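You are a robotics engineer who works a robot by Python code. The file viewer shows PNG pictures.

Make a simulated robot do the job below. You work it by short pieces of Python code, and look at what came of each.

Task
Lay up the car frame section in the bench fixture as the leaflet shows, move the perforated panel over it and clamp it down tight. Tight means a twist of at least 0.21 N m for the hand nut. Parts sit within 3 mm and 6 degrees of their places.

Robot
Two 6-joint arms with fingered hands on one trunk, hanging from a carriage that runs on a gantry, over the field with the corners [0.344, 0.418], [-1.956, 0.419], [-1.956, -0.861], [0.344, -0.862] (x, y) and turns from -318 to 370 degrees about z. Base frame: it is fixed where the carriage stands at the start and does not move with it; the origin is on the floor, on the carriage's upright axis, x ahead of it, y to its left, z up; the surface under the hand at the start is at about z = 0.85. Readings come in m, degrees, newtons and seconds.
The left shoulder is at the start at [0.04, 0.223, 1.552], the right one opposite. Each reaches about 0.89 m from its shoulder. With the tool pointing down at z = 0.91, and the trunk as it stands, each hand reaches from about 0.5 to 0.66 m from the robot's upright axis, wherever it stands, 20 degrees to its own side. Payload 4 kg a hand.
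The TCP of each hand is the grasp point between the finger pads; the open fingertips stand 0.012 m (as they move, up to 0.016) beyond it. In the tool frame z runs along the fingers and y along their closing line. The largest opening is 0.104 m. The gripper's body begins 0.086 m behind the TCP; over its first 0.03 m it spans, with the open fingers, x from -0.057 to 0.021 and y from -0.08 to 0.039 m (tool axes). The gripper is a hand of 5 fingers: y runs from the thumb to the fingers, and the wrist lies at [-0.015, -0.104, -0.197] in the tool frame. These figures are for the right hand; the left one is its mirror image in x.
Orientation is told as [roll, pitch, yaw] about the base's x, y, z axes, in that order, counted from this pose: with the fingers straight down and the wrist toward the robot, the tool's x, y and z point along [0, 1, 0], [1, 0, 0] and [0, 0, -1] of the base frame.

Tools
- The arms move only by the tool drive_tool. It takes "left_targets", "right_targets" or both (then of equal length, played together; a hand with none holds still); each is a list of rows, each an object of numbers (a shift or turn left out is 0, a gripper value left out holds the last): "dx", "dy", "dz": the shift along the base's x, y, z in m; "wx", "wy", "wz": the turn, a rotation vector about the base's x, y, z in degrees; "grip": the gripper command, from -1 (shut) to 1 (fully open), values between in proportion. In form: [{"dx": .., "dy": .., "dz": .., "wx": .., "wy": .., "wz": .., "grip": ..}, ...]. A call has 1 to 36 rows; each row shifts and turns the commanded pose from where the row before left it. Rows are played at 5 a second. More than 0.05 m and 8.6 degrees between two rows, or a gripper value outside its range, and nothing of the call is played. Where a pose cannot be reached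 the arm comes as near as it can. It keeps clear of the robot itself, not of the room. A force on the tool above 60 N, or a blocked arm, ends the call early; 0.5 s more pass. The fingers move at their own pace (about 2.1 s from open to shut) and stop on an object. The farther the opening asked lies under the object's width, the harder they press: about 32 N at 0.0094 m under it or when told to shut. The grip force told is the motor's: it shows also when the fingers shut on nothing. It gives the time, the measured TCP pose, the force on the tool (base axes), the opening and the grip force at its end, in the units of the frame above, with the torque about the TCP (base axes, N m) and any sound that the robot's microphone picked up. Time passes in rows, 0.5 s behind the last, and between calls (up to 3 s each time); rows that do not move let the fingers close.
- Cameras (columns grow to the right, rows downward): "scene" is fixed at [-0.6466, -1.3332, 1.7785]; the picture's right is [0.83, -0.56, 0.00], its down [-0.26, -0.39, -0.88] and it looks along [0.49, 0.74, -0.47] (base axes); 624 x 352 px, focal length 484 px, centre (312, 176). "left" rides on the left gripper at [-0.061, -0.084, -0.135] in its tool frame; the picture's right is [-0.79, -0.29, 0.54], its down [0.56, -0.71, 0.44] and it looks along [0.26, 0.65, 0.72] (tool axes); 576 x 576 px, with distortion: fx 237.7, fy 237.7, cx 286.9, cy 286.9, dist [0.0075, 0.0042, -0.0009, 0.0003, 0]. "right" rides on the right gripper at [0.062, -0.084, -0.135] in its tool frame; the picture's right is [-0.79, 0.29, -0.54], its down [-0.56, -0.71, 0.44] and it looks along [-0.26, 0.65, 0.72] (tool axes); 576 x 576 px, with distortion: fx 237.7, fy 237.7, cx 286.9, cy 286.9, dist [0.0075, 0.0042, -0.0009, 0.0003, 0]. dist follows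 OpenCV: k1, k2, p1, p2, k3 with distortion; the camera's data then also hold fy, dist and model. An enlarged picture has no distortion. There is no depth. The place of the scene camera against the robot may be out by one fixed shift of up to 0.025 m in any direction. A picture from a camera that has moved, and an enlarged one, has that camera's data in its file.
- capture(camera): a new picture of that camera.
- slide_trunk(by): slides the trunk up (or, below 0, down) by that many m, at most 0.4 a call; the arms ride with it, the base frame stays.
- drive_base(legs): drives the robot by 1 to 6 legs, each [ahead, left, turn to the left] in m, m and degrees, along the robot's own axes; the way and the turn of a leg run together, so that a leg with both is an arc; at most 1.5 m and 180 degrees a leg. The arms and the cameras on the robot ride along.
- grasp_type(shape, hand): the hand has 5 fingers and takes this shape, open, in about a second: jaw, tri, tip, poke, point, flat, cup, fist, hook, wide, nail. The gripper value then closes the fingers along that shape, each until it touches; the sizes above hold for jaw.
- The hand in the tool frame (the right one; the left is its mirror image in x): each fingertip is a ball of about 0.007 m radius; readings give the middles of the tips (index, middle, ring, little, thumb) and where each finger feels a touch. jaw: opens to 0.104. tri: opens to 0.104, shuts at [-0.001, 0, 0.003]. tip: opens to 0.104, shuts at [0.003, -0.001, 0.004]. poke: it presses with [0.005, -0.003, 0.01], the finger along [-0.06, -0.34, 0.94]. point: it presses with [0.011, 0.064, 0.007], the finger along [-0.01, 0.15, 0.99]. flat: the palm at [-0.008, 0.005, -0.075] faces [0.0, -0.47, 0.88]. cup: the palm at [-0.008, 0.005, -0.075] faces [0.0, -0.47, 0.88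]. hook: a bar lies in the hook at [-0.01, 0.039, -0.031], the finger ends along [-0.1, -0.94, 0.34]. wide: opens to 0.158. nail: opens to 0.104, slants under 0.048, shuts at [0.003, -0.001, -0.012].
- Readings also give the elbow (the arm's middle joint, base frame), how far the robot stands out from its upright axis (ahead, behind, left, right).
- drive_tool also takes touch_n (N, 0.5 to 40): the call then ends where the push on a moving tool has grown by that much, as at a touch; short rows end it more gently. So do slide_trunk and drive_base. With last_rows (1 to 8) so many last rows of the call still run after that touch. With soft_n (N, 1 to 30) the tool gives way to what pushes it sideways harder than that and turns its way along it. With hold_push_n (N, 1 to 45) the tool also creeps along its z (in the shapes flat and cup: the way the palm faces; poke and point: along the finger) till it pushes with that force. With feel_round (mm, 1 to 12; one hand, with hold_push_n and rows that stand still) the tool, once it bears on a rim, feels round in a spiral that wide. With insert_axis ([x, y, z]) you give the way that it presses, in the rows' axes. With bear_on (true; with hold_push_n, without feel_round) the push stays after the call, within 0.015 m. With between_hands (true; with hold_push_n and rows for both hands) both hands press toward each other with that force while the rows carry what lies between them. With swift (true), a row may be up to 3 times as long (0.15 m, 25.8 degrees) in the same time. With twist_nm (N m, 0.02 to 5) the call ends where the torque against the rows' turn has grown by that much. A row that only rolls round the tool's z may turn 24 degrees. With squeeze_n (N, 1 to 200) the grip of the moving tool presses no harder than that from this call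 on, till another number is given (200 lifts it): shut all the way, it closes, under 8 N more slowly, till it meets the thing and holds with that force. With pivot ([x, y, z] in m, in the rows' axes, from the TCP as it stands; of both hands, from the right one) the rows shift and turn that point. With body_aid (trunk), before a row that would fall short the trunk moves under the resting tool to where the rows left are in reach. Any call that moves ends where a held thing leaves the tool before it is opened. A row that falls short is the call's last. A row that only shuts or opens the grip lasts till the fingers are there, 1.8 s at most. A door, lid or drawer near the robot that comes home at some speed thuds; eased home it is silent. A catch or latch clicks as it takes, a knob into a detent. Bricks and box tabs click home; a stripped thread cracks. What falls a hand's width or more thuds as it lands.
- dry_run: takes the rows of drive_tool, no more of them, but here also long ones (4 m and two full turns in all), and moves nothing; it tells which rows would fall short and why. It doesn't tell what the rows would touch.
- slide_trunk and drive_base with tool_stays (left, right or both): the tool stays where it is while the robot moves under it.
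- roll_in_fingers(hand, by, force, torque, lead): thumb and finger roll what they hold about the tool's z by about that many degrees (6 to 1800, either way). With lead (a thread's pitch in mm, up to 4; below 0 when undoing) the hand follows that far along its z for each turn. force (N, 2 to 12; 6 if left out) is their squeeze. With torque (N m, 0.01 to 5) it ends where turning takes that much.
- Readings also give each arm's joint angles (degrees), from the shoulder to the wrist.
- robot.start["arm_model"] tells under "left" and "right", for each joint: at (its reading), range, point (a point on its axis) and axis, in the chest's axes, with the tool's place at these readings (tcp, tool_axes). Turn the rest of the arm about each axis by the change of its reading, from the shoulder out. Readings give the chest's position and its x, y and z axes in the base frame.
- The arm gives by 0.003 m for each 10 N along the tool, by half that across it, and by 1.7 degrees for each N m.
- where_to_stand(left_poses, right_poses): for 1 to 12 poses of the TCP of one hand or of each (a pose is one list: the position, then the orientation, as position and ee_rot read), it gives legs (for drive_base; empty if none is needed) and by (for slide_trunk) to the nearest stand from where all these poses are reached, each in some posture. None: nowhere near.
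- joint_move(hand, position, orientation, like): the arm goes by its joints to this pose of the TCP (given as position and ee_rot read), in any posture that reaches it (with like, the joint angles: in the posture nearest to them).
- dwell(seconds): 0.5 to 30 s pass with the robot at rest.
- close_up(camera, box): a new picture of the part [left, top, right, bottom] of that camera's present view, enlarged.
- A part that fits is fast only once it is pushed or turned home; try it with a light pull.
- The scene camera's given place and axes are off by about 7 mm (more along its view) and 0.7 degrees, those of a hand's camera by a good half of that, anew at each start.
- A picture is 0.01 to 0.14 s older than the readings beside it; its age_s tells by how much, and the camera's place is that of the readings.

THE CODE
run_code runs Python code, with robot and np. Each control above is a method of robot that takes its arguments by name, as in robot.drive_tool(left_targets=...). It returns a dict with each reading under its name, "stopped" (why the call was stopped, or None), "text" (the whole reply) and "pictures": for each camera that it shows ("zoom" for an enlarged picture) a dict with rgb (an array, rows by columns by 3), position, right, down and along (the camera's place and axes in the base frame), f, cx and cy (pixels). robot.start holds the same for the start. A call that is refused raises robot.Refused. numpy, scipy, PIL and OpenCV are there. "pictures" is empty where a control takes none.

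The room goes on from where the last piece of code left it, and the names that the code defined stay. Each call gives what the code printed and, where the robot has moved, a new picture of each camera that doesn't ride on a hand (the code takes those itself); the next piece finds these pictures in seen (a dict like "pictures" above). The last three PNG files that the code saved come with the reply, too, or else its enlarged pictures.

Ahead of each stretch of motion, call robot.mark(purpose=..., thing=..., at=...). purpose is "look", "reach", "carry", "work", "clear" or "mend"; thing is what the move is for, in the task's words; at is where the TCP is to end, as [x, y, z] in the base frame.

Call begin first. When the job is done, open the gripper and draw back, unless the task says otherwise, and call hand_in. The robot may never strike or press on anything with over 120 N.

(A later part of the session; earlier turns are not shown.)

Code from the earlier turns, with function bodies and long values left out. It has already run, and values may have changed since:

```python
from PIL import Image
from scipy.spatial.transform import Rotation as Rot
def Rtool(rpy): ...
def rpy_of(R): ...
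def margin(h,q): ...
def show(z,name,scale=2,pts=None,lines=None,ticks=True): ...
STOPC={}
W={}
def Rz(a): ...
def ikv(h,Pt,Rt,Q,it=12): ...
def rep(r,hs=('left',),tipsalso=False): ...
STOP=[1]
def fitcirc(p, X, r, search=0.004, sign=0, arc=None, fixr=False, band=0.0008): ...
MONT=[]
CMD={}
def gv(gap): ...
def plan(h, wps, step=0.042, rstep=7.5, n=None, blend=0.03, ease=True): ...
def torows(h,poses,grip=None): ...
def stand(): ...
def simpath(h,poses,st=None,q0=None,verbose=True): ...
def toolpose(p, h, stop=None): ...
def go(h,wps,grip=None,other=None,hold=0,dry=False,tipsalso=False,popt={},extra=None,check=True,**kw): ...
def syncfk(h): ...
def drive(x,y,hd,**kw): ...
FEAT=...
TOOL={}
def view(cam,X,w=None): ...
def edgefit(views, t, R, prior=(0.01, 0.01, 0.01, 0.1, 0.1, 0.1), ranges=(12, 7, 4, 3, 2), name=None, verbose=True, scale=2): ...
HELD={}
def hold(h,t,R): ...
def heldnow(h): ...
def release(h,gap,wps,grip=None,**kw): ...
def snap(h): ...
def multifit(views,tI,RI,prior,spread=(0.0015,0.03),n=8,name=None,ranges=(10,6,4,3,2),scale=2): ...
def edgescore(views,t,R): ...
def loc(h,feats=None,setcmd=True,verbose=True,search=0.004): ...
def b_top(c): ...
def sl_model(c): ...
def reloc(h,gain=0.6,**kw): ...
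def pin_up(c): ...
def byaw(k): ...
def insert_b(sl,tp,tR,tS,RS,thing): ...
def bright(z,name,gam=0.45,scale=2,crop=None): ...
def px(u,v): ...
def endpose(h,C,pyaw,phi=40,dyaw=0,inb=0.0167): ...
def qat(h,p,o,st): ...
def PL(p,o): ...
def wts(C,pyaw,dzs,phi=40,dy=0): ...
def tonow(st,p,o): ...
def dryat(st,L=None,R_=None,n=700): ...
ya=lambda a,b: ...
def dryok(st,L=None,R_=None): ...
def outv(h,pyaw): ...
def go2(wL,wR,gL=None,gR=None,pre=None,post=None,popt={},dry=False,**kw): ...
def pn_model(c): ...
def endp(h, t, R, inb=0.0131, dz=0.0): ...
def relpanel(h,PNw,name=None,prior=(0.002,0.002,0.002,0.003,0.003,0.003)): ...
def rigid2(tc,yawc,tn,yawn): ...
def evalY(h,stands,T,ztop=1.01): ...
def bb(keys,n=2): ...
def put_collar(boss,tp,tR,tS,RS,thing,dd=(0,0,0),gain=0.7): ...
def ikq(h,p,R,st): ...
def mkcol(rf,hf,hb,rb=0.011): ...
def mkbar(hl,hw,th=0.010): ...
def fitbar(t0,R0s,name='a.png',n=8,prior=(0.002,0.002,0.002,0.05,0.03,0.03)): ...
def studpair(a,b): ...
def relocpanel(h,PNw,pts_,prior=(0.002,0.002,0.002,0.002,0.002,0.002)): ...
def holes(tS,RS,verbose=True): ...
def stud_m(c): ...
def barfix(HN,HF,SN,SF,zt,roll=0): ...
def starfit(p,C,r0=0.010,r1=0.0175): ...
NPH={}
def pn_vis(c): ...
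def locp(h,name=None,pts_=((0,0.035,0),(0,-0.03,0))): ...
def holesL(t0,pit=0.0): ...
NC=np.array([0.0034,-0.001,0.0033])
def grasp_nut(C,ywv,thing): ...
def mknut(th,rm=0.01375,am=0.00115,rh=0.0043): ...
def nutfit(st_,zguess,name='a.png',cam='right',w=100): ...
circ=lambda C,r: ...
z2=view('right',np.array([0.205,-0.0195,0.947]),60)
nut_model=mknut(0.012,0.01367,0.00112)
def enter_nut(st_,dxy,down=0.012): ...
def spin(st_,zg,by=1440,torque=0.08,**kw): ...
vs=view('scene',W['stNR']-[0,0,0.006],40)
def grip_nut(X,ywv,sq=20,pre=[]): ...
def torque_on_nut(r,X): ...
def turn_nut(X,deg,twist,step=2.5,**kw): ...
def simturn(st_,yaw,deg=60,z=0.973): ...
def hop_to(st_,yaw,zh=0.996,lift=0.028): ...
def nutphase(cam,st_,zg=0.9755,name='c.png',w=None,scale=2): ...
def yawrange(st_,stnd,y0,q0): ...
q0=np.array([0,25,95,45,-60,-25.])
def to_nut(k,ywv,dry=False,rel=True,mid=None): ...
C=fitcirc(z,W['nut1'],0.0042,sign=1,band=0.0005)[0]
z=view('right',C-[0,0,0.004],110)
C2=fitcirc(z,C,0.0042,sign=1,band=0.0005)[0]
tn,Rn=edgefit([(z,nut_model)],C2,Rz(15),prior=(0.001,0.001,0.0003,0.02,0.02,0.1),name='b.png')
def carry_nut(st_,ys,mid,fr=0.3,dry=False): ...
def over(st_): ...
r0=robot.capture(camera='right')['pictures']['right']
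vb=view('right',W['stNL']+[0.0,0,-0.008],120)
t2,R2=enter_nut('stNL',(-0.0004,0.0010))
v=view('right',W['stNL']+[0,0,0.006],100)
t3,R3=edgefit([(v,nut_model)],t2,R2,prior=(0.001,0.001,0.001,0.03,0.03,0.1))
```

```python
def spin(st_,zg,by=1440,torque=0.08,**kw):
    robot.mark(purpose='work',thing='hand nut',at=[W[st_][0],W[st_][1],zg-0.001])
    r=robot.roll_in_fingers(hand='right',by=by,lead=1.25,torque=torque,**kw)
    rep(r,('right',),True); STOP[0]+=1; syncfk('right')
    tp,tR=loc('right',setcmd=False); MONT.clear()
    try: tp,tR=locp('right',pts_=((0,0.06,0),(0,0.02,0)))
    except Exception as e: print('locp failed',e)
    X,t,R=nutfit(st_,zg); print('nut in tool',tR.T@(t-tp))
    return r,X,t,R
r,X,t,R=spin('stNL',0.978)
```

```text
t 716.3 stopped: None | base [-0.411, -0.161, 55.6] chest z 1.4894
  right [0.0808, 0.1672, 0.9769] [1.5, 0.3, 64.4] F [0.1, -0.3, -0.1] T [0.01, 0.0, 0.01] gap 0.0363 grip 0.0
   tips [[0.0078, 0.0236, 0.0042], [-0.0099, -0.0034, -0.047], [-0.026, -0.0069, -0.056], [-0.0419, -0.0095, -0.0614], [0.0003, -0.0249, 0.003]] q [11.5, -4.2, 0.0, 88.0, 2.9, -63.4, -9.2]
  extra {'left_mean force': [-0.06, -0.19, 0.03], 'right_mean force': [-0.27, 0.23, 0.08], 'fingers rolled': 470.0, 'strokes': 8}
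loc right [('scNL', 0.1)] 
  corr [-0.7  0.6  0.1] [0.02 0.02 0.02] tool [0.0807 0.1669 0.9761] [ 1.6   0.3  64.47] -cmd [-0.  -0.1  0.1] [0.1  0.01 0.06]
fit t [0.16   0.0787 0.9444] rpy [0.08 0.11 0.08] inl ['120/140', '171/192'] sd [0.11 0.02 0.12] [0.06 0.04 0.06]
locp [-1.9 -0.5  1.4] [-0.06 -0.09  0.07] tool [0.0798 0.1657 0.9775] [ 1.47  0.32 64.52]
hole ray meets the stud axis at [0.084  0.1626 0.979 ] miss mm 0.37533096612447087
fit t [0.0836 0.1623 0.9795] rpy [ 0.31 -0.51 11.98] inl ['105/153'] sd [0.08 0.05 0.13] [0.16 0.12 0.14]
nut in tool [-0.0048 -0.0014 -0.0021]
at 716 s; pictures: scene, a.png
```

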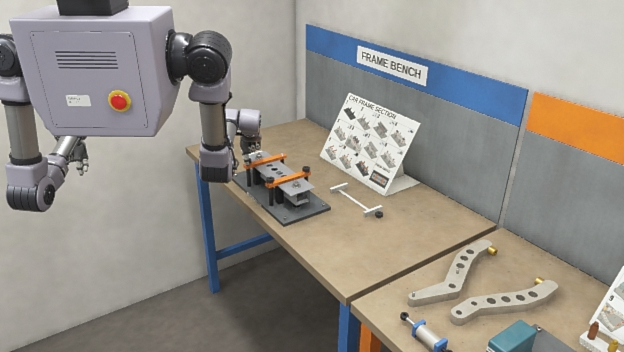

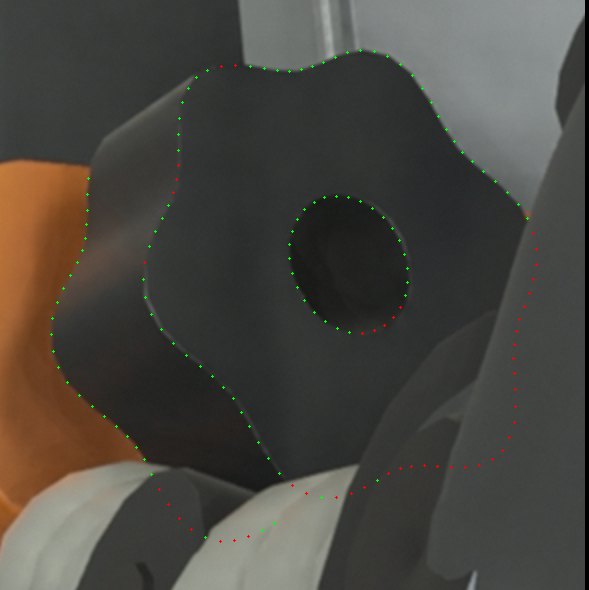

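```python
print(stand())
def reachq(P,yaw,stnd,q0):
    bx,by,hd,cz=stnd; Rb=Rz(hd); o=np.array([bx,by,cz]); Q,e,sv=ikv('right',(Rb.T@(np.array(P)-o))[None],(Rb.T@Rtool([0,0,yaw]))[None],q0[None],80)
    return Q[0].round(0),round(e[0]*1e3,1),round(sv[0]*1e3),round(margin('right',Q[0]))
b=stand()
for dx,dy,dh in ((0,0.1,0),(0,0.14,0),(0,0.17,0),(0.03,0.14,0),(0.03,0.14,-10),(0,0,15),(0.03,0.05,15)):
    s=(b[0]+dx,b[1]+dy,b[2]+dh,b[3]); print('shift',dx,dy,dh)
    for s_,y0 in (('stNL',90),('stFL',60)): print('  ',s_,yawrange(s_,s,y0,q0))
    for yw in (21,-39): print('   nut4',yw,reachq([0.3699,-0.2641,0.866],yw,s,np.array([0,40,50,0,-50,80.])))
```

```text
(-0.4112, -0.1613, 55.6, 1.4894)
shift 0 0.1 0
   stNL [(165, array([  24.,   13.,   75.,   48., -110., -103.])), (25, array([ -2.,  -7.,  98., -26., -65.,  33.]))]
   stFL [(135, array([  45.,   23.,   33.,   53.,  -88., -103.])), (-70, array([ 46.,   3.,  25., -28., -93., 127.]))]
   nut4 21 (array([  1.,  48.,  35.,  81., -22., -27.]), np.float64(0.0), 17, 33)
   nut4 -39 (array([  8.,  38.,  32.,   1., -41.,  89.]), np.float64(0.0), 42, 30)
shift 0 0.14 0
   stNL [(165, array([  17.,   17.,   82.,   54., -111., -102.])), (5, array([ -4.,  -8.,  99., -37., -71.,  53.]))]
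   stFL [(145, array([  43.,   25.,   34.,   53.,  -95., -112.])), (-90, array([ 48.,   7.,  22., -19., -99., 141.]))]
   nut4 21 (array([ 15.,  50.,  10., 106., -30., -65.]), np.float64(17.4), 19, 8)
   nut4 -39 (array([  6.,  40.,  29.,   4., -36.,  86.]), np.float64(0.0), 33, 27)
shift 0 0.17 0
   stNL [(165, array([  13.,   21.,   87.,   58., -110., -100.])), (-15, array([ -3.,  -8.,  97., -43., -81.,  71.]))]
   stFL [(155, array([  44.,   26.,   32.,   50., -100., -122.])), (-105, array([  48.,   10.,   22.,  -10., -103.,  152.]))]
   nut4 21 (array([  6.,  51.,  16., 113., -31., -63.]), np.float64(36.4), 8, 14)
   nut4 -39 (array([  8.,  41.,  22.,   7., -31.,  82.]), np.float64(0.0), 19, 20)
shift 0.03 0.14 0
   stNL [(165, array([  14.,   15.,   89.,   53., -112.,  -98.])), (30, array([-10.,  -7., 108., -23., -63.,  26.]))]
   stFL [(165, array([  44.,   21.,   35.,   45., -104., -126.])), (-105, array([  47.,    6.,   26.,  -11., -107.,  155.]))]
   nut4 21 (array([-14.,  51.,  46.,  85., -17., -21.]), np.float64(0.0), 21, 44)
   nut4 -39 (array([ -7.,  41.,  46.,   6., -44.,  94.]), np.float64(0.0), 66, 44)
shift 0.03 0.14 -10
   stNL [(155, array([  21.,    3.,   81.,   40., -111.,  -99.])), (65, array([ -3.,  -6., 106.,   7., -69., -22.]))]
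   stFL [(140, array([  46.,   13.,   35.,   45.,  -93., -107.])), (-80, array([ 50.,  -5.,  18., -31., -94., 136.]))]
   nut4 21 (array([  6.,  43.,  41.,  67., -26., -24.]), np.float64(0.0), 28, 39)
   nut4 -39 (array([ 12.,  33.,  37.,  -6., -43.,  84.]), np.float64(0.0), 54, 35)
shift 0 0 15
   stNL [(185, array([  30.,   19.,   61.,   49., -111., -117.])), (-65, array([  28.,   -0.,   58.,  -27., -112.,  132.]))]
   stFL [(130, array([ 37.,  33.,  39.,  64., -81., -91.])), (-60, array([ 46.,  12.,  22., -23., -89., 125.]))]
   nut4 21 (array([-24.,  48.,  50.,  49.,  -9.,  30.]), np.float64(0.0), 20, 42)
   nut4 -39 (array([-11.,  43.,  46.,  11., -49., 105.]), np.float64(0.0), 62, 44)
shift 0.03 0.05 15
   stNL [(180, array([  15.,   24.,   83.,   60., -110., -103.])), (-50, array([  12.,   -3.,   79.,  -36., -110.,  115.]))]
   stFL [(165, array([  39.,   32.,   37.,   57., -100., -120.])), (-100, array([  47.,   16.,   22.,   -4., -105.,  156.]))]
   nut4 21 (array([-33.,  46.,  42.,  -5.,   7.,  86.]), np.float64(0.0), 15, 33)
   nut4 -39 (array([-26.,  45.,  57.,  13., -48., 113.]), np.float64(0.0), 78, 40)
at 716 s; pictures: none, as the robot has not moved
```

```python
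def nut_cmd(t):
    tp,tR=TOOL['right']; c,Rc=CMD['right']; return c+Rc@(tR.T@(t-tp))
def arc(P,y0,y1,z0=0,z1=0,step=8.4,start=None):
    # tool poses with the pinch centre on the vertical axis through P (nut top), 6 mm below the top
    n=int(np.ceil(abs(y1-y0)/step+1.0)); w=np.ones(n)
    if n>=3: w[0]=0.55; w[-1]=0.45
    u=np.cumsum(w)/w.sum(); out=[]
    pose=lambda a:(P+[0,0,-0.006+z0+(z1-z0)*a]-Rtool([0,0,y0+(y1-y0)*a])@NC,Rtool([0,0,y0+(y1-y0)*a]))
    if start is not None: dp=start[0]-pose(0)[0]; dw=Rot.from_matrix(start[1]@pose(0)[1].T).as_rotvec()
    for i,a in enumerate(u):
        p,R=pose(a)
        if start is not None:
            k=max(0,1-(i+1)/min(n,4)); p=p+k*dp; R=Rot.from_rotvec(k*dw).as_matrix()@R
        out.append((p,R))
    return out
def play(poses,pre=[],grip=None,**kw):
    rows=pre+torows('right',poses,grip); simpath('right',poses); txt=robot.dry_run(right_targets=rows)['text']
    assert 'every row is in reach' in txt, txt
    r=robot.drive_tool(right_targets=rows,**kw); rep(r,('right',)); STOP[0]+=1; CMD['right']=[poses[-1][0].copy(),poses[-1][1]]
    if r['stopped']: syncfk('right')
    return r
P=nut_cmd(t); print(P)
ps=arc(P,rpy_of(CMD['right'][1])[2],152,start=CMD['right'])
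robot.mark(purpose='reach',thing='hand nut',at=ps[-1][0].tolist())
r=play(ps,grip=gv(0.048))
robot.mark(purpose='reach',thing='hand nut',at=ps[-1][0].tolist())
r=drive(-0.381,-0.111,70.6,tool_stays='right')
r0=robot.capture(camera='right')['pictures']['right']; Image.fromarray(r0['rgb']).save('b.png')
def seenut(st_,zg):
    raw=robot.capture(camera='right')['pictures']['right']; STOPC[('right',STOP[0])]=np.zeros(6); TOOL['right']=toolpose(raw,'right',STOP[0])
    X,t,R=nutfit(st_,zg); tp,tR=TOOL['right']; ph=Rot.from_matrix(R).as_euler('xyz',degrees=True)[2]
    print('nut in tool',tR.T@(t-tp),'valley - (tool yaw+10)',((ph+30-rpy_of(tR)[2]-10)+30)%60-30); return t,ph
t,ph=seenut('stNL',0.9795)
```

```text
[0.0846 0.1636 0.978 ]
sim right: margin 8.0 sv 68 err 0.0 ymax 0.211 dq 8 q [ 37.   6.  53.  41. -97. -97.]
t 719.2 stopped: None | base [-0.411, -0.161, 55.6] chest z 1.4894
  right [0.0864, 0.1665, 0.9752] [0.0, 0.0, 151.7] F [-0.4, 0.6, -1.0] T [0.02, -0.02, -0.01] gap 0.0469 grip 0.0
  extra {"right joints allow a turn about the tool's z of": [110.0, -20.0]}
t 722.1 stopped: None | base [-0.3821, -0.1109, 70.6] chest z 1.4909
  left [-0.5493, 0.3412, 1.0206] [0.1, 10.1, 85.7] F [-0.3, 0.1, -0.3] T [0.0, 0.02, 0.01] gap 0.0217 grip 0.1
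  right [0.0862, 0.167, 0.9749] [-0.2, -0.1, 151.7] F [0.1, 0.1, 0.2] T [0.0, 0.03, -0.02] gap 0.0469 grip 0.0
hole ray meets the stud axis at [0.0849 0.1635 0.9797] miss mm 1.2786645996190038
fit t [0.0851 0.1631 0.9801] rpy [ 0.2  -0.2  11.86] inl ['137/154'] sd [0.03 0.06 0.09] [0.1  0.11 0.11]
nut in tool [ 0.0039 -0.     -0.0036] valley - (tool yaw+10) 0.12096523009034854
at 722 s; pictures: scene, b.png, a.png
```

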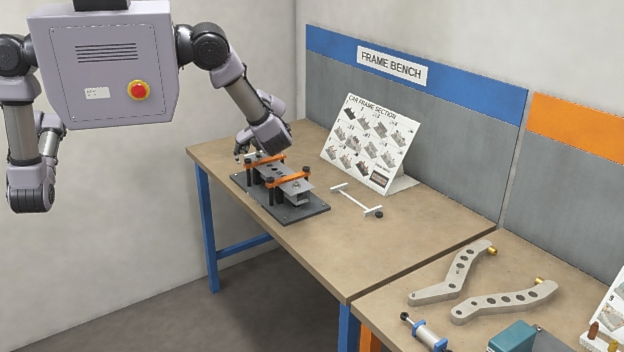

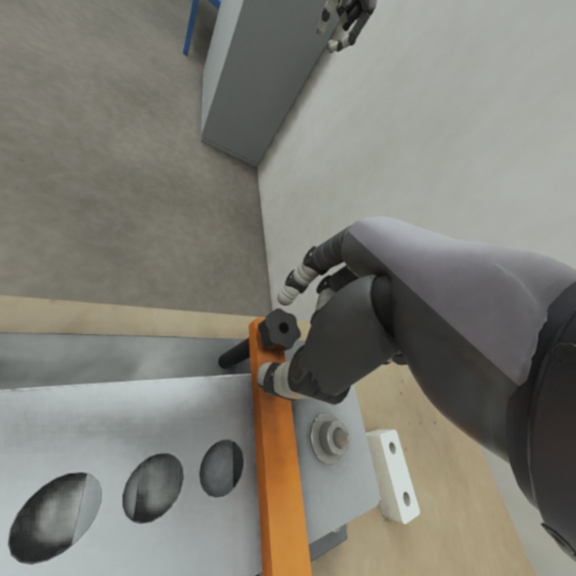

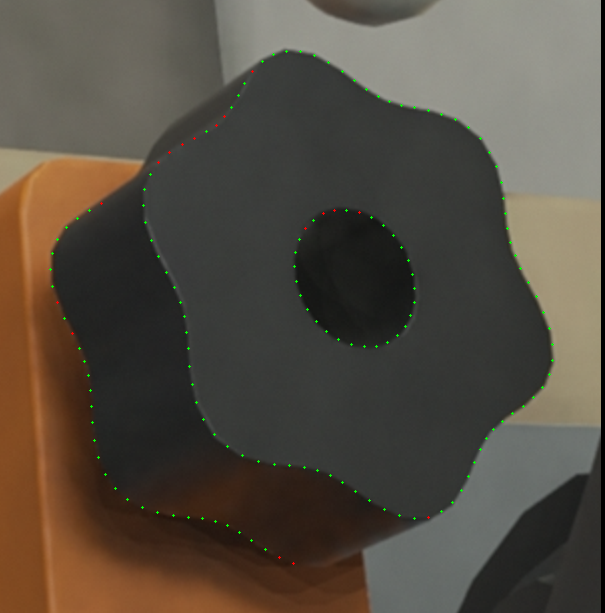

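```python
def stroke(P,y0,deg=180,twist=0.13,sq=8):
    ps=arc(P,y0,y0-deg,0,-1.25e-3*deg/360,start=CMD['right'])
    robot.mark(purpose='work',thing='hand nut',at=ps[-1][0].tolist())
    return play(ps,pre=[dict(grip=gv(0.012))],twist_nm=twist,squeeze_n=sq)
P=nut_cmd(t); print(P)
r=stroke(P,151.8)
print(r['right_touch'] if 'right_touch' in r else None)
t,ph=seenut('stNL',0.979); print(nut_cmd(t))
```

```text
[0.0837 0.164  0.9794]
sim right: margin 6.4 sv 111 err 0.0 ymax 0.265 dq 9 q [  6.  -5.  87. -41. -97.  96.]
t 727.8 stopped: None | base [-0.382, -0.1109, 70.6] chest z 1.4909
  right [0.0829, 0.1596, 0.9754] [0.1, 0.2, -27.9] F [-0.7, -2.3, 0.7] T [0.04, 0.01, 0.04] gap 0.0244 grip 7.6
  extra {'right_touch': [[0.0059, 0.013, 0.0035], None, None, None, [-0.0006, -0.0135, 0.0032]], "right joints allow a turn about the tool's z of": [30.0, -210.0]}
[[0.0059, 0.013, 0.0035], None, None, None, [-0.0006, -0.0135, 0.0032]]
hole ray meets the stud axis at [0.0843 0.1631 0.98  ] miss mm 0.5730655423899126
fit t [0.0847 0.1625 0.979 ] rpy [-0.21 -0.14 18.95] inl ['122/154'] sd [0.04 0.06 0.1 ] [0.12 0.14 0.13]
nut in tool [ 0.0029 -0.0005 -0.0033] valley - (tool yaw+10) 6.86333572622739
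[0.0839 0.1633 0.9794]
at 728 s; pictures: scene, a.png
```

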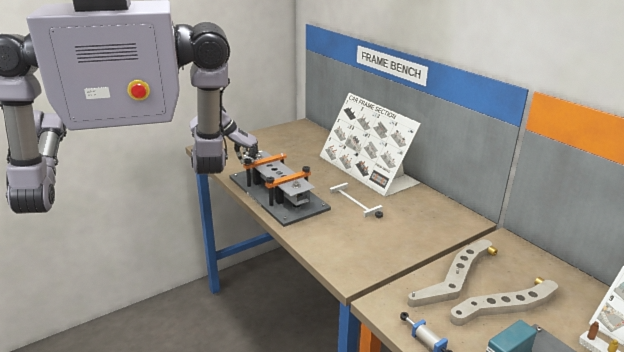

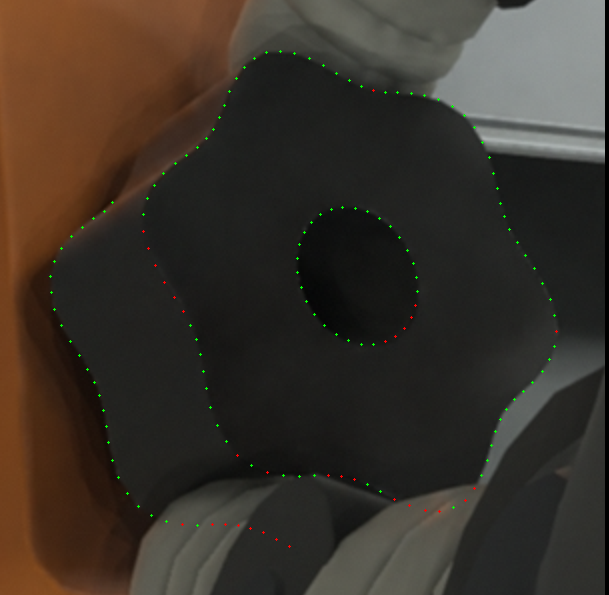

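```python
def wind(P,y0):
    ps=arc(P,rpy_of(CMD['right'][1])[2],y0,start=CMD['right'])
    robot.mark(purpose='reach',thing='hand nut',at=ps[-1][0].tolist())
    return play(ps,pre=[dict(grip=gv(0.040))])
def run_down(st_,t,ph,nmax,ymax=165,deg=186):
    for i in range(nmax):
        P=nut_cmd(t); y0=ymax-((ymax-(ph+20))%60)
        r=wind(P,y0); t,ph2=seenut(st_,t[2]); P2=nut_cmd(t)
        assert np.linalg.norm((P2-P)[:2])<0.003 and abs(P2[2]-P[2])<0.003,(P,P2)
        r=stroke(P+0.7*(P2-P),y0,deg)
        t,ph=seenut(st_,t[2]-0.0006); print('--- stroke',i,'y0',y0,'phase',ph,'P',nut_cmd(t))
        if r['stopped']: break
    return t,ph,r
t,ph,r=run_down('stNL',t,ph,5)
```

```text
sim right: margin 6.5 sv 110 err 0.0 ymax 0.257 dq 9 q [  8.  28.  89.  65. -95. -84.]
t 734.3 stopped: None | base [-0.382, -0.1109, 70.6] chest z 1.4909
  right [0.0841, 0.1667, 0.977] [0.0, -0.1, 159.2] F [-0.4, -1.0, 0.4] T [-0.02, -0.03, -0.03] gap 0.0395 grip 0.0
  extra {"right joints allow a turn about the tool's z of": [220.0, -30.0]}
hole ray meets the stud axis at [0.0842 0.1631 0.9792] miss mm 0.42528965664601714
fit t [0.084  0.1634 0.9787] rpy [ 0.17 -0.17 18.72] inl ['139/154'] sd [0.04 0.06 0.09] [0.1  0.11 0.11]
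nut in tool [ 0.0026 -0.0006 -0.0015] valley - (tool yaw+10) -0.5335050300442958
sim right: margin 6.5 sv 111 err 0.0 ymax 0.263 dq 9 q [  5.  -5.  87. -41. -97.  95.]
t 740.3 stopped: None | base [-0.382, -0.1109, 70.6] chest z 1.4909
  right [0.0831, 0.1609, 0.9763] [0.0, 0.0, -27.2] F [-0.3, -1.0, 0.0] T [-0.01, 0.04, 0.04] gap 0.0223 grip 8.1
  extra {'right_touch': [[0.0061, 0.0121, 0.0037], None, None, None, [0.0002, -0.0151, 0.002]], "right joints allow a turn about the tool's z of": [30.0, -210.0]}
hole ray meets the stud axis at [0.0841 0.163  0.9796] miss mm 0.3028466748876308
fit t [0.0849 0.1616 0.9774] rpy [-0.18  0.11 18.66] inl ['122/153'] sd [0.04 0.06 0.1 ] [0.13 0.15 0.14]
nut in tool [ 0.0031 -0.0012 -0.002 ] valley - (tool yaw+10) 5.684417008565873
--- stroke 0 y0 158.9461505290298 phase 18.65616983516413 P [0.0835 0.1638 0.9772]
sim right: margin 6.5 sv 110 err 0.0 ymax 0.255 dq 9 q [  8.  28.  89.  65. -95. -84.]
t 746.8 stopped: None | base [-0.382, -0.1109, 70.6] chest z 1.4909
  right [0.0849, 0.1683, 0.975] [-0.2, -0.1, 158.4] F [0.9, 0.0, -0.2] T [-0.01, -0.01, 0.02] gap 0.0398 grip 0.1
  extra {"right joints allow a turn about the tool's z of": [220.0, -30.0]}
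hole ray meets the stud axis at [0.0843 0.1632 0.9807] miss mm 0.6513913383381067
fit t [0.0837 0.1642 0.9792] rpy [ 0.22 -0.06 18.45] inl ['137/153'] sd [0.04 0.06 0.09] [0.1  0.11 0.11]
nut in tool [ 0.0036 -0.0013 -0.0029] valley - (tool yaw+10) -0.04137464933879187
sim right: margin 6.5 sv 111 err 0.0 ymax 0.263 dq 9 q [  5.  -5.  87. -41. -97.  95.]
t 752.9 stopped: None | base [-0.382, -0.1109, 70.6] chest z 1.4909
  right [0.0823, 0.1595, 0.9748] [0.0, 0.0, -27.4] F [-1.0, -0.5, 0.4] T [-0.01, 0.03, 0.04] gap 0.0239 grip 8.2
  extra {'right_touch': [[0.0064, 0.0135, 0.0039], None, None, None, [0.001, -0.0139, 0.003]], "right joints allow a turn about the tool's z of": [30.0, -210.0]}
hole ray meets the stud axis at [0.0838 0.1629 0.978 ] miss mm 0.010485377365284347
fit t [0.084  0.1627 0.9777] rpy [-0.15 -0.2  18.95] inl ['125/153'] sd [0.03 0.06 0.09] [0.12 0.13 0.13]
nut in tool [ 0.0036 -0.0006 -0.0026] valley - (tool yaw+10) 6.310994547740705
--- stroke 1 y0 158.65616983516412 phase 18.95066861607808 P [0.0842 0.1635 0.9766]
sim right: margin 6.5 sv 110 err 0.0 ymax 0.255 dq 9 q [  9.  28.  89.  65. -95. -85.]
t 759.4 stopped: None | base [-0.382, -0.1109, 70.6] chest z 1.4909
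  right [0.0849, 0.1669, 0.9749] [0.0, -0.4, 159.1] F [-0.9, -0.3, -0.7] T [0.03, 0.0, -0.03] gap 0.0402 grip 0.0
  extra {"right joints allow a turn about the tool's z of": [220.0, -30.0]}
hole ray meets the stud axis at [0.0833 0.1626 0.9777] miss mm 0.5567844504041431
fit t [0.0834 0.1625 0.9777] rpy [ 0.15 -0.16 18.66] inl ['139/154'] sd [0.04 0.06 0.09] [0.1  0.11 0.11]
nut in tool [ 0.003  -0.0003 -0.0024] valley - (tool yaw+10) -0.3643942299237466
sim right: margin 6.5 sv 112 err 0.0 ymax 0.262 dq 9 q [  5.  -5.  87. -41. -96.  95.]
t 765.4 stopped: None | base [-0.382, -0.1109, 70.6] chest z 1.4908
  right [0.0834, 0.1606, 0.9743] [-0.2, 0.1, -27.3] F [-1.2, -1.0, -0.8] T [-0.02, 0.0, 0.06] gap 0.026 grip 8.7
  extra {'right_touch': [[0.0063, 0.0122, 0.0037], None, None, None, [-0.0002, -0.0151, 0.0018]], "right joints allow a turn about the tool's z of": [30.0, -210.0]}
hole ray meets the stud axis at [0.0834 0.1627 0.977 ] miss mm 0.46741607970033666
fit t [0.0835 0.1625 0.9767] rpy [-0.15 -0.08 19.49] inl ['122/154'] sd [0.04 0.06 0.09] [0.12 0.14 0.14]
nut in tool [ 0.0027 -0.001  -0.0024] valley - (tool yaw+10) 6.748046597456408
--- stroke 2 y0 158.95066861607808 phase 19.487801462673183 P [0.0835 0.1634 0.9755]
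sim right: margin 6.5 sv 110 err 0.0 ymax 0.254 dq 9 q [  9.  28.  89.  65. -96. -85.]
t 771.9 stopped: None | base [-0.382, -0.1109, 70.6] chest z 1.4909
  right [0.0839, 0.1666, 0.9735] [-0.3, 0.3, 159.7] F [-0.9, -0.6, 1.0] T [0.0, 0.02, 0.01] gap 0.0405 grip 0.1
  extra {"right joints allow a turn about the tool's z of": [220.0, -30.0]}
hole ray meets the stud axis at [0.0841 0.1631 0.9762] miss mm 0.3218277013455146
fit t [0.084  0.1631 0.976 ] rpy [ 0.1  -0.13 19.14] inl ['133/153'] sd [0.04 0.06 0.09] [0.1  0.11 0.11]
nut in tool [ 0.0027 -0.001  -0.0027] valley - (tool yaw+10) -0.45365626498065126
sim right: margin 6.5 sv 112 err 0.0 ymax 0.261 dq 9 q [  5.  -5.  87. -41. -96.  95.]
t 777.9 stopped: None | base [-0.382, -0.1109, 70.6] chest z 1.4909
  right [0.0824, 0.1606, 0.9742] [0.0, 0.0, -26.7] F [-0.2, 0.3, -0.5] T [-0.01, -0.02, 0.04] gap 0.0256 grip 7.8
  extra {'right_touch': [[0.0064, 0.0133, 0.004], None, None, None, [0.0013, -0.0147, 0.0019]], "right joints allow a turn about the tool's z of": [30.0, -210.0]}
hole ray meets the stud axis at [0.0831 0.1625 0.9767] miss mm 0.8298563786677748
fit t [0.0834 0.162  0.9759] rpy [-0.21 -0.17 19.79] inl ['124/153'] sd [0.03 0.06 0.09] [0.12 0.13 0.13]
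nut in tool [ 0.0031 -0.0006 -0.0019] valley - (tool yaw+10) 6.448708063835284
--- stroke 3 y0 159.4878014626732 phase 19.787090169904676 P [0.0838 0.1633 0.974 ]
sim right: margin 6.5 sv 110 err 0.0 ymax 0.253 dq 9 q [  9.  28.  88.  65. -96. -86.]
t 784.6 stopped: None | base [-0.382, -0.1109, 70.6] chest z 1.4909
  right [0.085, 0.1664, 0.9738] [-0.3, -0.2, 159.7] F [0.7, 0.1, 0.5] T [0.0, -0.03, -0.05] gap 0.0407 grip 0.0
  extra {"right joints allow a turn about the tool's z of": [220.0, -30.0]}
hole ray meets the stud axis at [0.0839 0.1629 0.9753] miss mm 0.08943674069408973
fit t [0.084  0.1628 0.9755] rpy [ 0.16 -0.11 19.7 ] inl ['143/153'] sd [0.04 0.06 0.09] [0.1  0.1  0.11]
nut in tool [ 0.0017 -0.0003 -0.0016] valley - (tool yaw+10) -0.11027527736322895
sim right: margin 6.5 sv 112 err 0.0 ymax 0.261 dq 9 q [  5.  -5.  87. -41. -95.  95.]
t 791.0 stopped: None | base [-0.382, -0.1109, 70.6] chest z 1.4909
  right [0.0837, 0.1605, 0.9734] [0.1, 0.1, -26.3] F [0.0, -0.2, 0.9] T [0.0, -0.02, 0.05] gap 0.0183 grip 8.3
  extra {'right_touch': [[0.0056, 0.0117, 0.0038], None, None, None, [0.0007, -0.0149, 0.0031]], "right joints allow a turn about the tool's z of": [30.0, -210.0]}
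hole ray meets the stud axis at [0.0832 0.1626 0.9763] miss mm 0.6477716312596096
fit t [0.0833 0.1625 0.9761] rpy [-0.22  0.11 29.31] inl ['111/153'] sd [0.04 0.07 0.11] [0.11 0.17 0.15]
nut in tool [ 0.002  -0.0011 -0.0023] valley - (tool yaw+10) 15.573142303365529
--- stroke 4 y0 159.78709016990467 phase 29.305605621780526 P [0.0831 0.1634 0.9722]
at 791 s; pictures: scene, a.png
```

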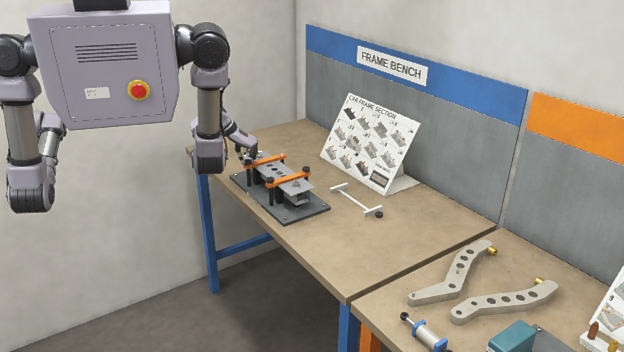

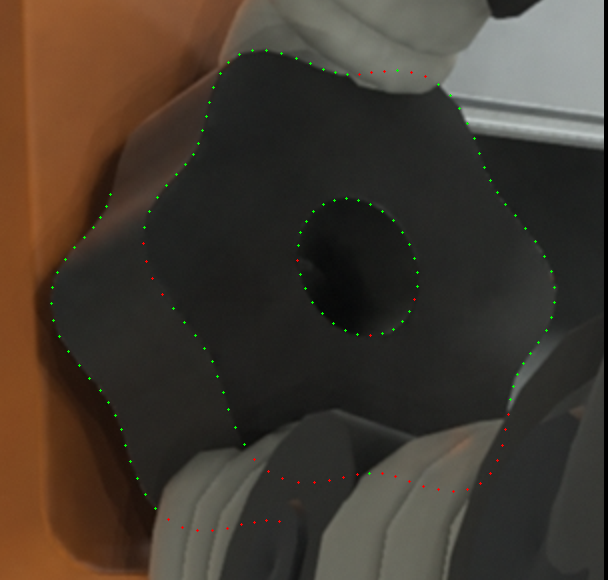

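```python
phNL=ph
tp,tR=loc('right',setcmd=False); MONT.clear()
syncfk('right'); print(CMD['right'][0])
r=to_nut('nut4',-29,mid=(0.30,-0.16,0))
tp,tR=reloc('right',search=0.005)
z=view('right',W['nut4']-[0,0,.004],130)
C=fitcirc(z,W['nut4'],0.0042,sign=1,band=0.0005,search=0.005)[0]; print('C',C,W['nut4'])
tn,Rn=edgefit([(z,nut_model)],C,Rz(NPH['nut4']),prior=(0.001,0.001,0.0003,0.002,0.002,0.1),name='a.png')
z2=view('right',W['nut4'],200); show(z2,'b.png',1)
vs=view('scene',W['nut4']+[0,0,0.01],60); show(vs,'c.png',2)
```

```text
loc right [('scNL', 0.2), ('scFL', 0.3), ('stFL', 0.2)] 
  corr [0.1 0.4 0.6] [-0.01  0.01 -0.05] tool [0.0834 0.1606 0.9744] [  0.15   0.15 -26.32] -cmd [ 0.2 -0.6  4.5] [ 0.15  0.15 -0.11]
[0.0835 0.1609 0.974 ]
sim right: margin 5.9 sv 22 err 59.7 ymax 0.264 dq 15 q [-34.  50.  66.  17. -51. 119.]
Traceback (most recent call last):
  File "code225", line 4, in <module>
    r=to_nut('nut4',-29,mid=(0.30,-0.16,0))
  File "code214", line 8, in to_nut
    if rel: return release('right',0.040,wps,popt=dict(blend=0.02))
                   ~~~~~~~^^^^^^^^^^^^^^^^^^^^^^^^^^^^^^^^^^^^^^^^^
  File "code43", line 5, in release
    if 'every row is in reach' not in txt: raise RuntimeError(txt[:400])
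                                           ^^^^^^^^^^^^^^^^^^^^^^^^^^^^^
RuntimeError: right hand would fall short: row 11, 12 (row 11: the arm can't take that pose from this posture; short by 0.023 m and 0.0 degrees; another posture of the arm reaches the last pose; with body_aid the robot looks for a place from which the rows are in reach)
right fingertips at the last pose, as now bent (base frame): [[0.384, -0.271, 0.89], [0.361, -0.274, 0.953], [0.348, -0.285, 0.96], [0.336, -0.
at 791 s; pictures: scene, 1824_zoom.png, 1825_zoom.png, 1826_zoom.png
```

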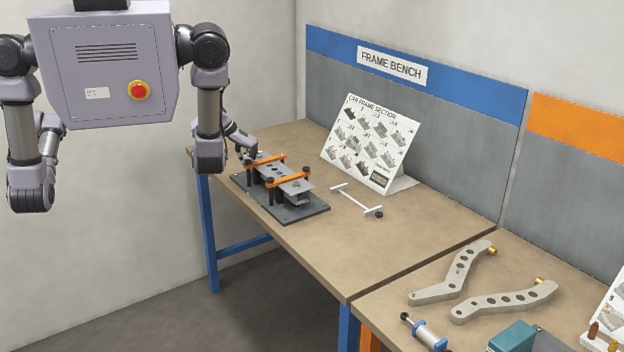

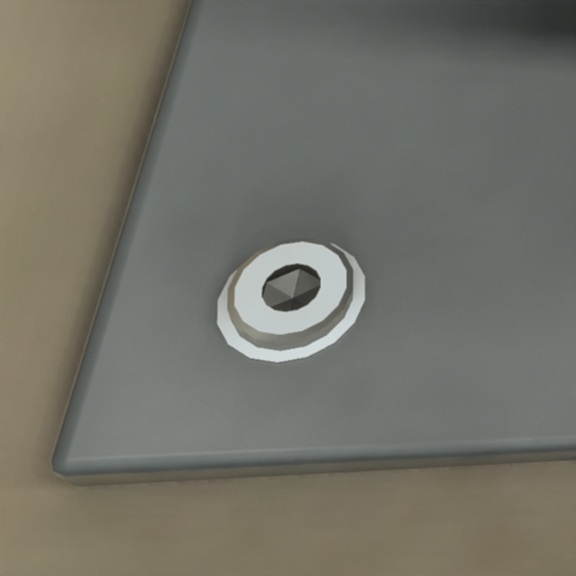

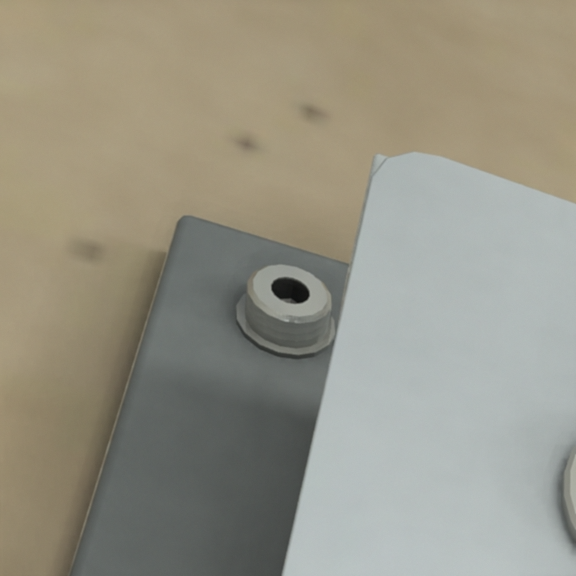

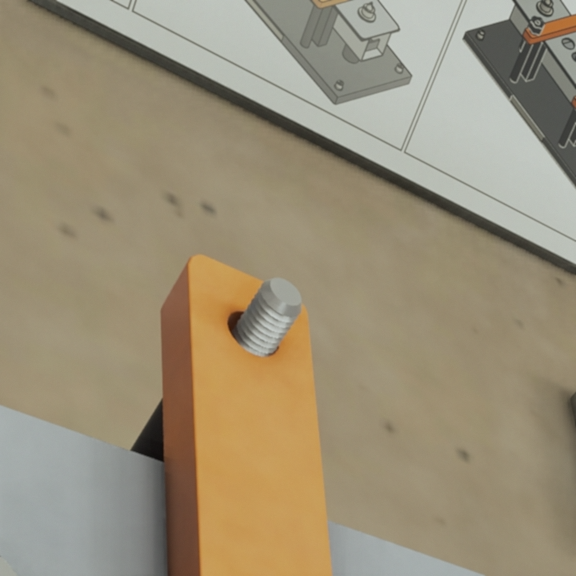

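```python
Rg=Rtool([0,0,-39]); hv=np.array([W['nut4'][0],W['nut4'][1],0.895])-Rg@NC*[1,1,0]; c,Rc=CMD['right']
wps=[(c+[0,0,0.038],Rc),(np.array([0.25,-0.035,1.008]),Rtool([0,0,-35])),(np.array([0.315,-0.15,0.945]),Rg),(hv+[-0.004,0.008,0.025],Rg),(hv,Rg)]
go('right',wps,popt=dict(blend=0.025),grip=gv(0.037),dry=True)
for p,R in plan('right',wps,blend=0.025): print(p, reachq(p,rpy_of(R)[2],stand(),np.array([-10,30,70,0,-60,100.])))
```

```text
sim right: margin 6.4 sv 73 err 0.0 ymax 0.264 dq 9 q [-34.  50.  66.  17. -51. 119.]
16 rows; every row is in reach
right fingertips at the last pose, as now bent (base frame): [[0.384, -0.272, 0.89], [0.361, -0.275, 0.953], [0.348, -0.286, 0.96], [0.336, -0.297, 0.964], [0.355, -0.258, 0.891]]
[0.0835 0.1609 0.9954] (array([  5.,  -5.,  91., -42., -99.,  92.]), np.float64(0.0), 152, 6)
[0.1026 0.1384 1.0115] (array([   4.,   -1.,   96.,  -38., -102.,   90.]), np.float64(0.0), 147, 10)
[0.1278 0.1087 1.0109] (array([   1.,    5.,   99.,  -32., -104.,   92.]), np.float64(0.0), 139, 11)
[0.1531 0.079  1.0103] (array([  -3.,   12.,  101.,  -26., -105.,   95.]), np.float64(0.0), 127, 10)
[0.1783 0.0494 1.0097] (array([  -6.,   18.,  103.,  -18., -105.,   99.]), np.float64(0.0), 115, 10)
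[0.2035 0.0197 1.0091] (array([ -10.,   26.,  105.,  -10., -104.,  104.]), np.float64(0.0), 101, 11)
[ 0.2287 -0.0099  1.0085] (array([ -15.,   34.,  106.,   -2., -102.,  110.]), np.float64(0.0), 87, 13)
[ 0.2523 -0.0403  1.0037] (array([-21.,  42., 105.,   6., -97., 117.]), np.float64(0.0), 76, 18)
[ 0.2704 -0.071   0.9883] (array([-26.,  47., 102.,  11., -91., 121.]), np.float64(0.0), 73, 24)
[ 0.2877 -0.1016  0.9715] (array([-30.,  50.,  99.,  13., -85., 124.]), np.float64(0.0), 73, 30)
[ 0.3049 -0.1322  0.9548] (array([-33.,  52.,  94.,  15., -78., 125.]), np.float64(0.0), 75, 33)
[ 0.3216 -0.1648  0.9418] (array([-36.,  53.,  89.,  17., -72., 126.]), np.float64(0.0), 76, 30)
[ 0.3374 -0.1995  0.9337] (array([-39.,  55.,  85.,  19., -65., 127.]), np.float64(0.0), 75, 27)
[ 0.3531 -0.2342  0.9258] (array([-41.,  56.,  79.,  20., -58., 126.]), np.float64(0.0), 76, 25)
[ 0.3665 -0.2633  0.9078] (array([-38.,  53.,  71.,  19., -52., 121.]), np.float64(0.0), 80, 28)
[ 0.3685 -0.2674  0.895 ] (array([-34.,  50.,  66.,  17., -51., 119.]), np.float64(0.0), 81, 32)
at 791 s; pictures: scene
```

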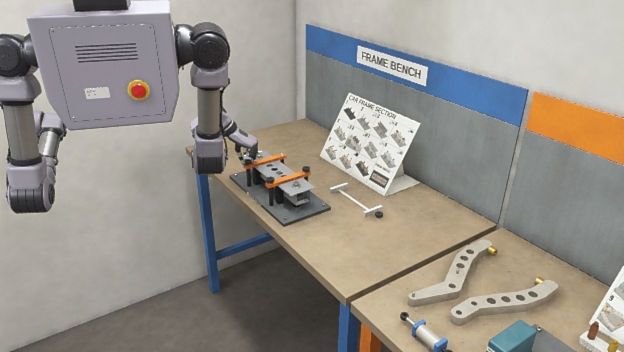

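```python
wps=[(c+[0,0,0.042],Rc),(np.array([0.25,-0.035,1.008]),Rtool([0,0,-35])),(np.array([0.315,-0.15,0.945]),Rg),(hv+[-0.004,0.008,0.025],Rg),(hv,Rg)]
robot.mark(purpose='reach',thing='hand nut',at=hv.tolist())
r=release('right',0.038,wps,popt=dict(blend=0.014,step=0.038))
tp,tR=reloc('right',search=0.005)
z=view('right',W['nut4']-[0,0,.004],130)
C=fitcirc(z,W['nut4'],0.0042,sign=1,band=0.0005,search=0.005)[0]; print('C',C,W['nut4'])
tn,Rn=edgefit([(z,nut_model)],C,Rz(NPH['nut4']),prior=(0.001,0.001,0.0003,0.002,0.002,0.1),name='a.png')
z2=view('right',W['nut4'],200); show(z2,'b.png',1)
vs=view('scene',W['nut4']+[0,0,0.01],60); show(vs,'c.png',2)
```

```text
sim right: margin 6.3 sv 72 err 0.0 ymax 0.263 dq 8 q [-34.  50.  66.  17. -51. 119.]
t 796.1 stopped: None | base [-0.382, -0.1109, 70.6] chest z 1.4909
  right [0.3687, -0.2679, 0.895] [-0.3, -0.1, -39.1] F [0.0, 0.5, 0.5] T [0.0, 0.02, 0.0] gap 0.0388 grip 0.0
  extra {"right joints allow a turn about the tool's z of": [60.0, -40.0]}
loc right [] 
  corr [0. 0. 0.] [0. 0. 0.] tool [ 0.3687 -0.269   0.8956] [ -0.22  -0.24 -39.21] -cmd [ 0.1 -1.7  0.6] [-0.22 -0.24 -0.21]
C [ 0.3708 -0.2648  0.8681] [ 0.3699 -0.2641  0.8681]
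fit t [ 0.3707 -0.2645  0.868 ] rpy [-0.12 -0.05  1.38] inl ['133/153'] sd [0.03 0.07 0.12] [0.09 0.1  0.15]
at 796 s; pictures: scene, a.png, b.png, c.png
```

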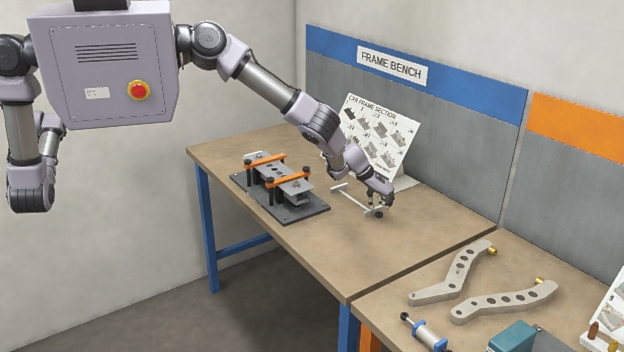

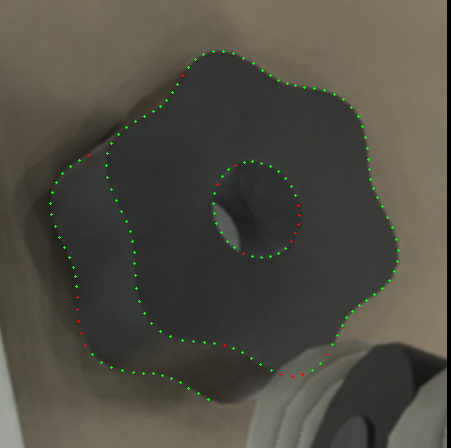

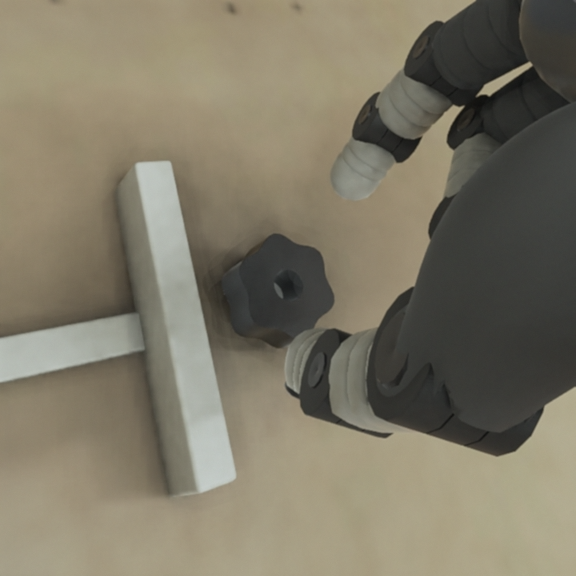

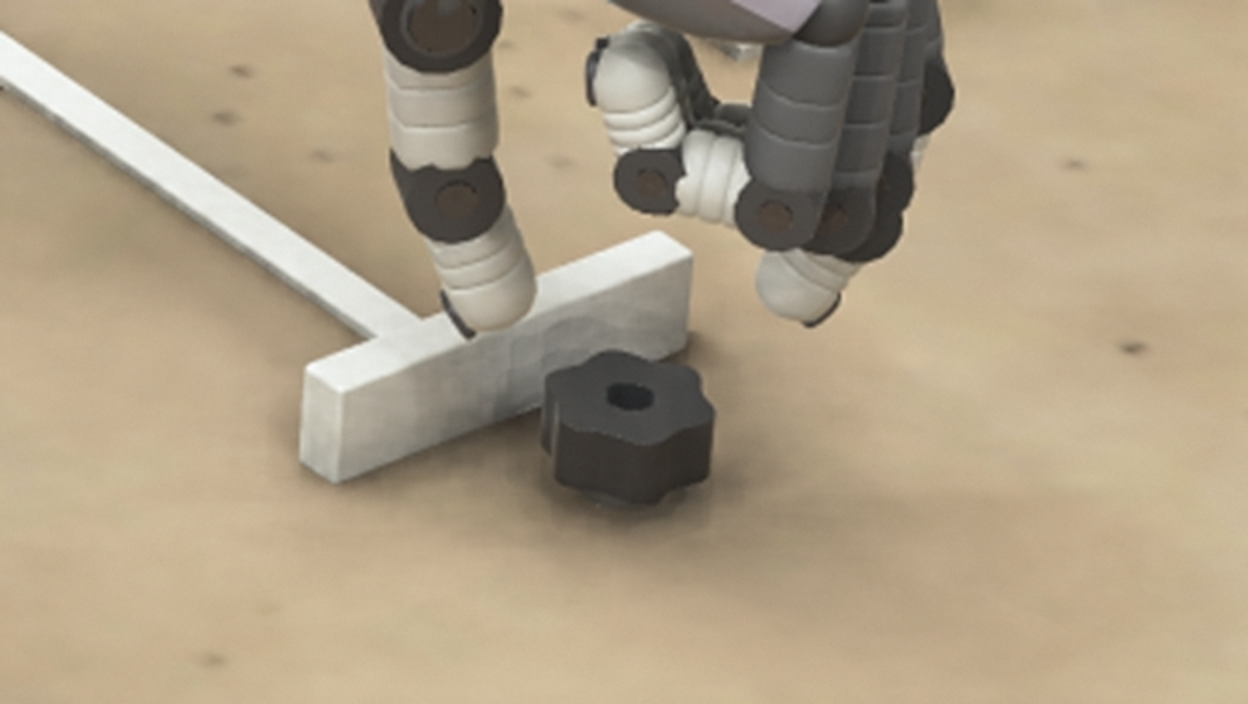

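```python
FEAT.pop('nut4',None)
Rg,g=grasp_nut(C,-28.7,'hand nut')
tp,tR=loc('right',setcmd=False); MONT.clear()
z=view('right',C-[0,0,0.004],110)
C2=fitcirc(z,C,0.0042,sign=1,band=0.0005)[0]; print(C2)
tn,Rn=edgefit([(z,nut_model)],C2,Rz(2),prior=(0.001,0.001,0.0003,0.02,0.02,0.1),name='b.png')
hold('right',(tn+C2)/2,Rn)
def carry4(ys,dry=True):
    Rp=Rtool([0,0,ys]); hv=W['stFL']+[0,0,0.0165+0.004]-Rp@HELD['right'][0]; c,Rc=CMD['right']; y0=rpy_of(Rc)[2]
    Y=lambda f:Rtool([0,0,y0+f*(ys-y0)])
    wps=[(c+[0,0,0.045],Rc),(np.array([0.32,-0.14,0.96]),Y(0.2)),(np.array([0.275,-0.03,1.012]),Y(0.45)),(hv+[0.003,-0.015,0.026],Rp),(hv+[0,0,0.01],Rp),(hv,Rp)]
    if not dry: robot.mark(purpose='carry',thing='hand nut',at=hv.tolist())
    return go('right',wps,popt=dict(blend=0.02),tipsalso=True,dry=dry)
for ys in (130,110): carry4(ys)
```

```text
sim right: margin 33.1 sv 77 err 0.0 ymax -0.154 dq 3 q [-26.  45.  57.  13. -47. 113.]
t 798.7 stopped: None | base [-0.382, -0.1109, 70.6] chest z 1.4909
  right [0.37, -0.2683, 0.8644] [-0.2, -0.2, -38.8] F [0.1, -0.4, 0.2] T [0.01, 0.0, 0.03] gap 0.027 grip 9.0
   tips [[0.0069, 0.0176, 0.004], [-0.0096, -0.0042, -0.0557], [-0.0259, -0.0071, -0.0633], [-0.0425, -0.0096, -0.0664], [-0.001, -0.0177, 0.0017]] q [-26.3, 45.0, 0.0, 56.5, 13.2, -47.3, 113.3]
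  extra {'left_mean force': [-0.25, -0.1, -0.14], 'right_mean force': [0.11, 0.47, -0.03], 'right_touch': [[0.007, 0.0137, 0.0039], None, None, None, [0.0006, -0.0127, 0.0009]], "right joints allow a turn about the tool's z of": [40.0, -40.0]}
  fk-cmd mm [-0.3  0.5 -0.3]
loc right [] 
  corr [0. 0. 0.] [0. 0. 0.] tool [ 0.371  -0.2684  0.8651] [ -0.25  -0.17 -38.61] -cmd [ 1.5 -0.4 -1.3] [-0.25 -0.17  0.09]
[ 0.3713 -0.2613  0.8681]
fit t [ 0.3716 -0.2614  0.868 ] rpy [0.85 1.76 2.08] inl ['22/153'] sd [0.05 0.13 0.22] [0.58 0.34 0.27]
held [ 0.0058 -0.004  -0.003 ] axis in tool [ 0.0044  0.0359 -0.9993]
sim right: margin 0.0 sv 1 err 32.6 ymax 0.177 dq 56 q [ 17.  40.  67.  74. -80. -77.]
26 rows; right hand would fall short: row 10, 11, 12 (row 10: joint 1 at its end (1 is at the shoulder); short by 0.023 m and 7.0 degrees; another posture of the arm reaches the last pose; with body_aid the robot looks for a place from which the rows are in reach)
right fingertips at the last pose, as now bent (base frame): [[0.219, 0.179, 0.981], [0.246, 0.172, 1.04], [0.26, 0.18, 1.048], [0.273, 0.189, 1
sim right: margin 0.0 sv 3 err 385.2 ymax 0.225 dq 29 q [ -66.  139.   70. -124.  -29.  172.]
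23 rows; right hand would fall short: row 9, 10 (row 9: the arm can't take that pose from this posture; short by 0.013 m and 4.0 degrees; another posture of the arm reaches the last pose; with body_aid the robot looks for a place from which the rows are in reach)
right fingertips at the last pose, as now bent (base frame): [[0.225, 0.183, 0.981], [0.249, 0.168, 1.04], [0.265, 0.171, 1.048], [0.281, 0.175,
at 799 s; pictures: scene, a.png, b.png
```

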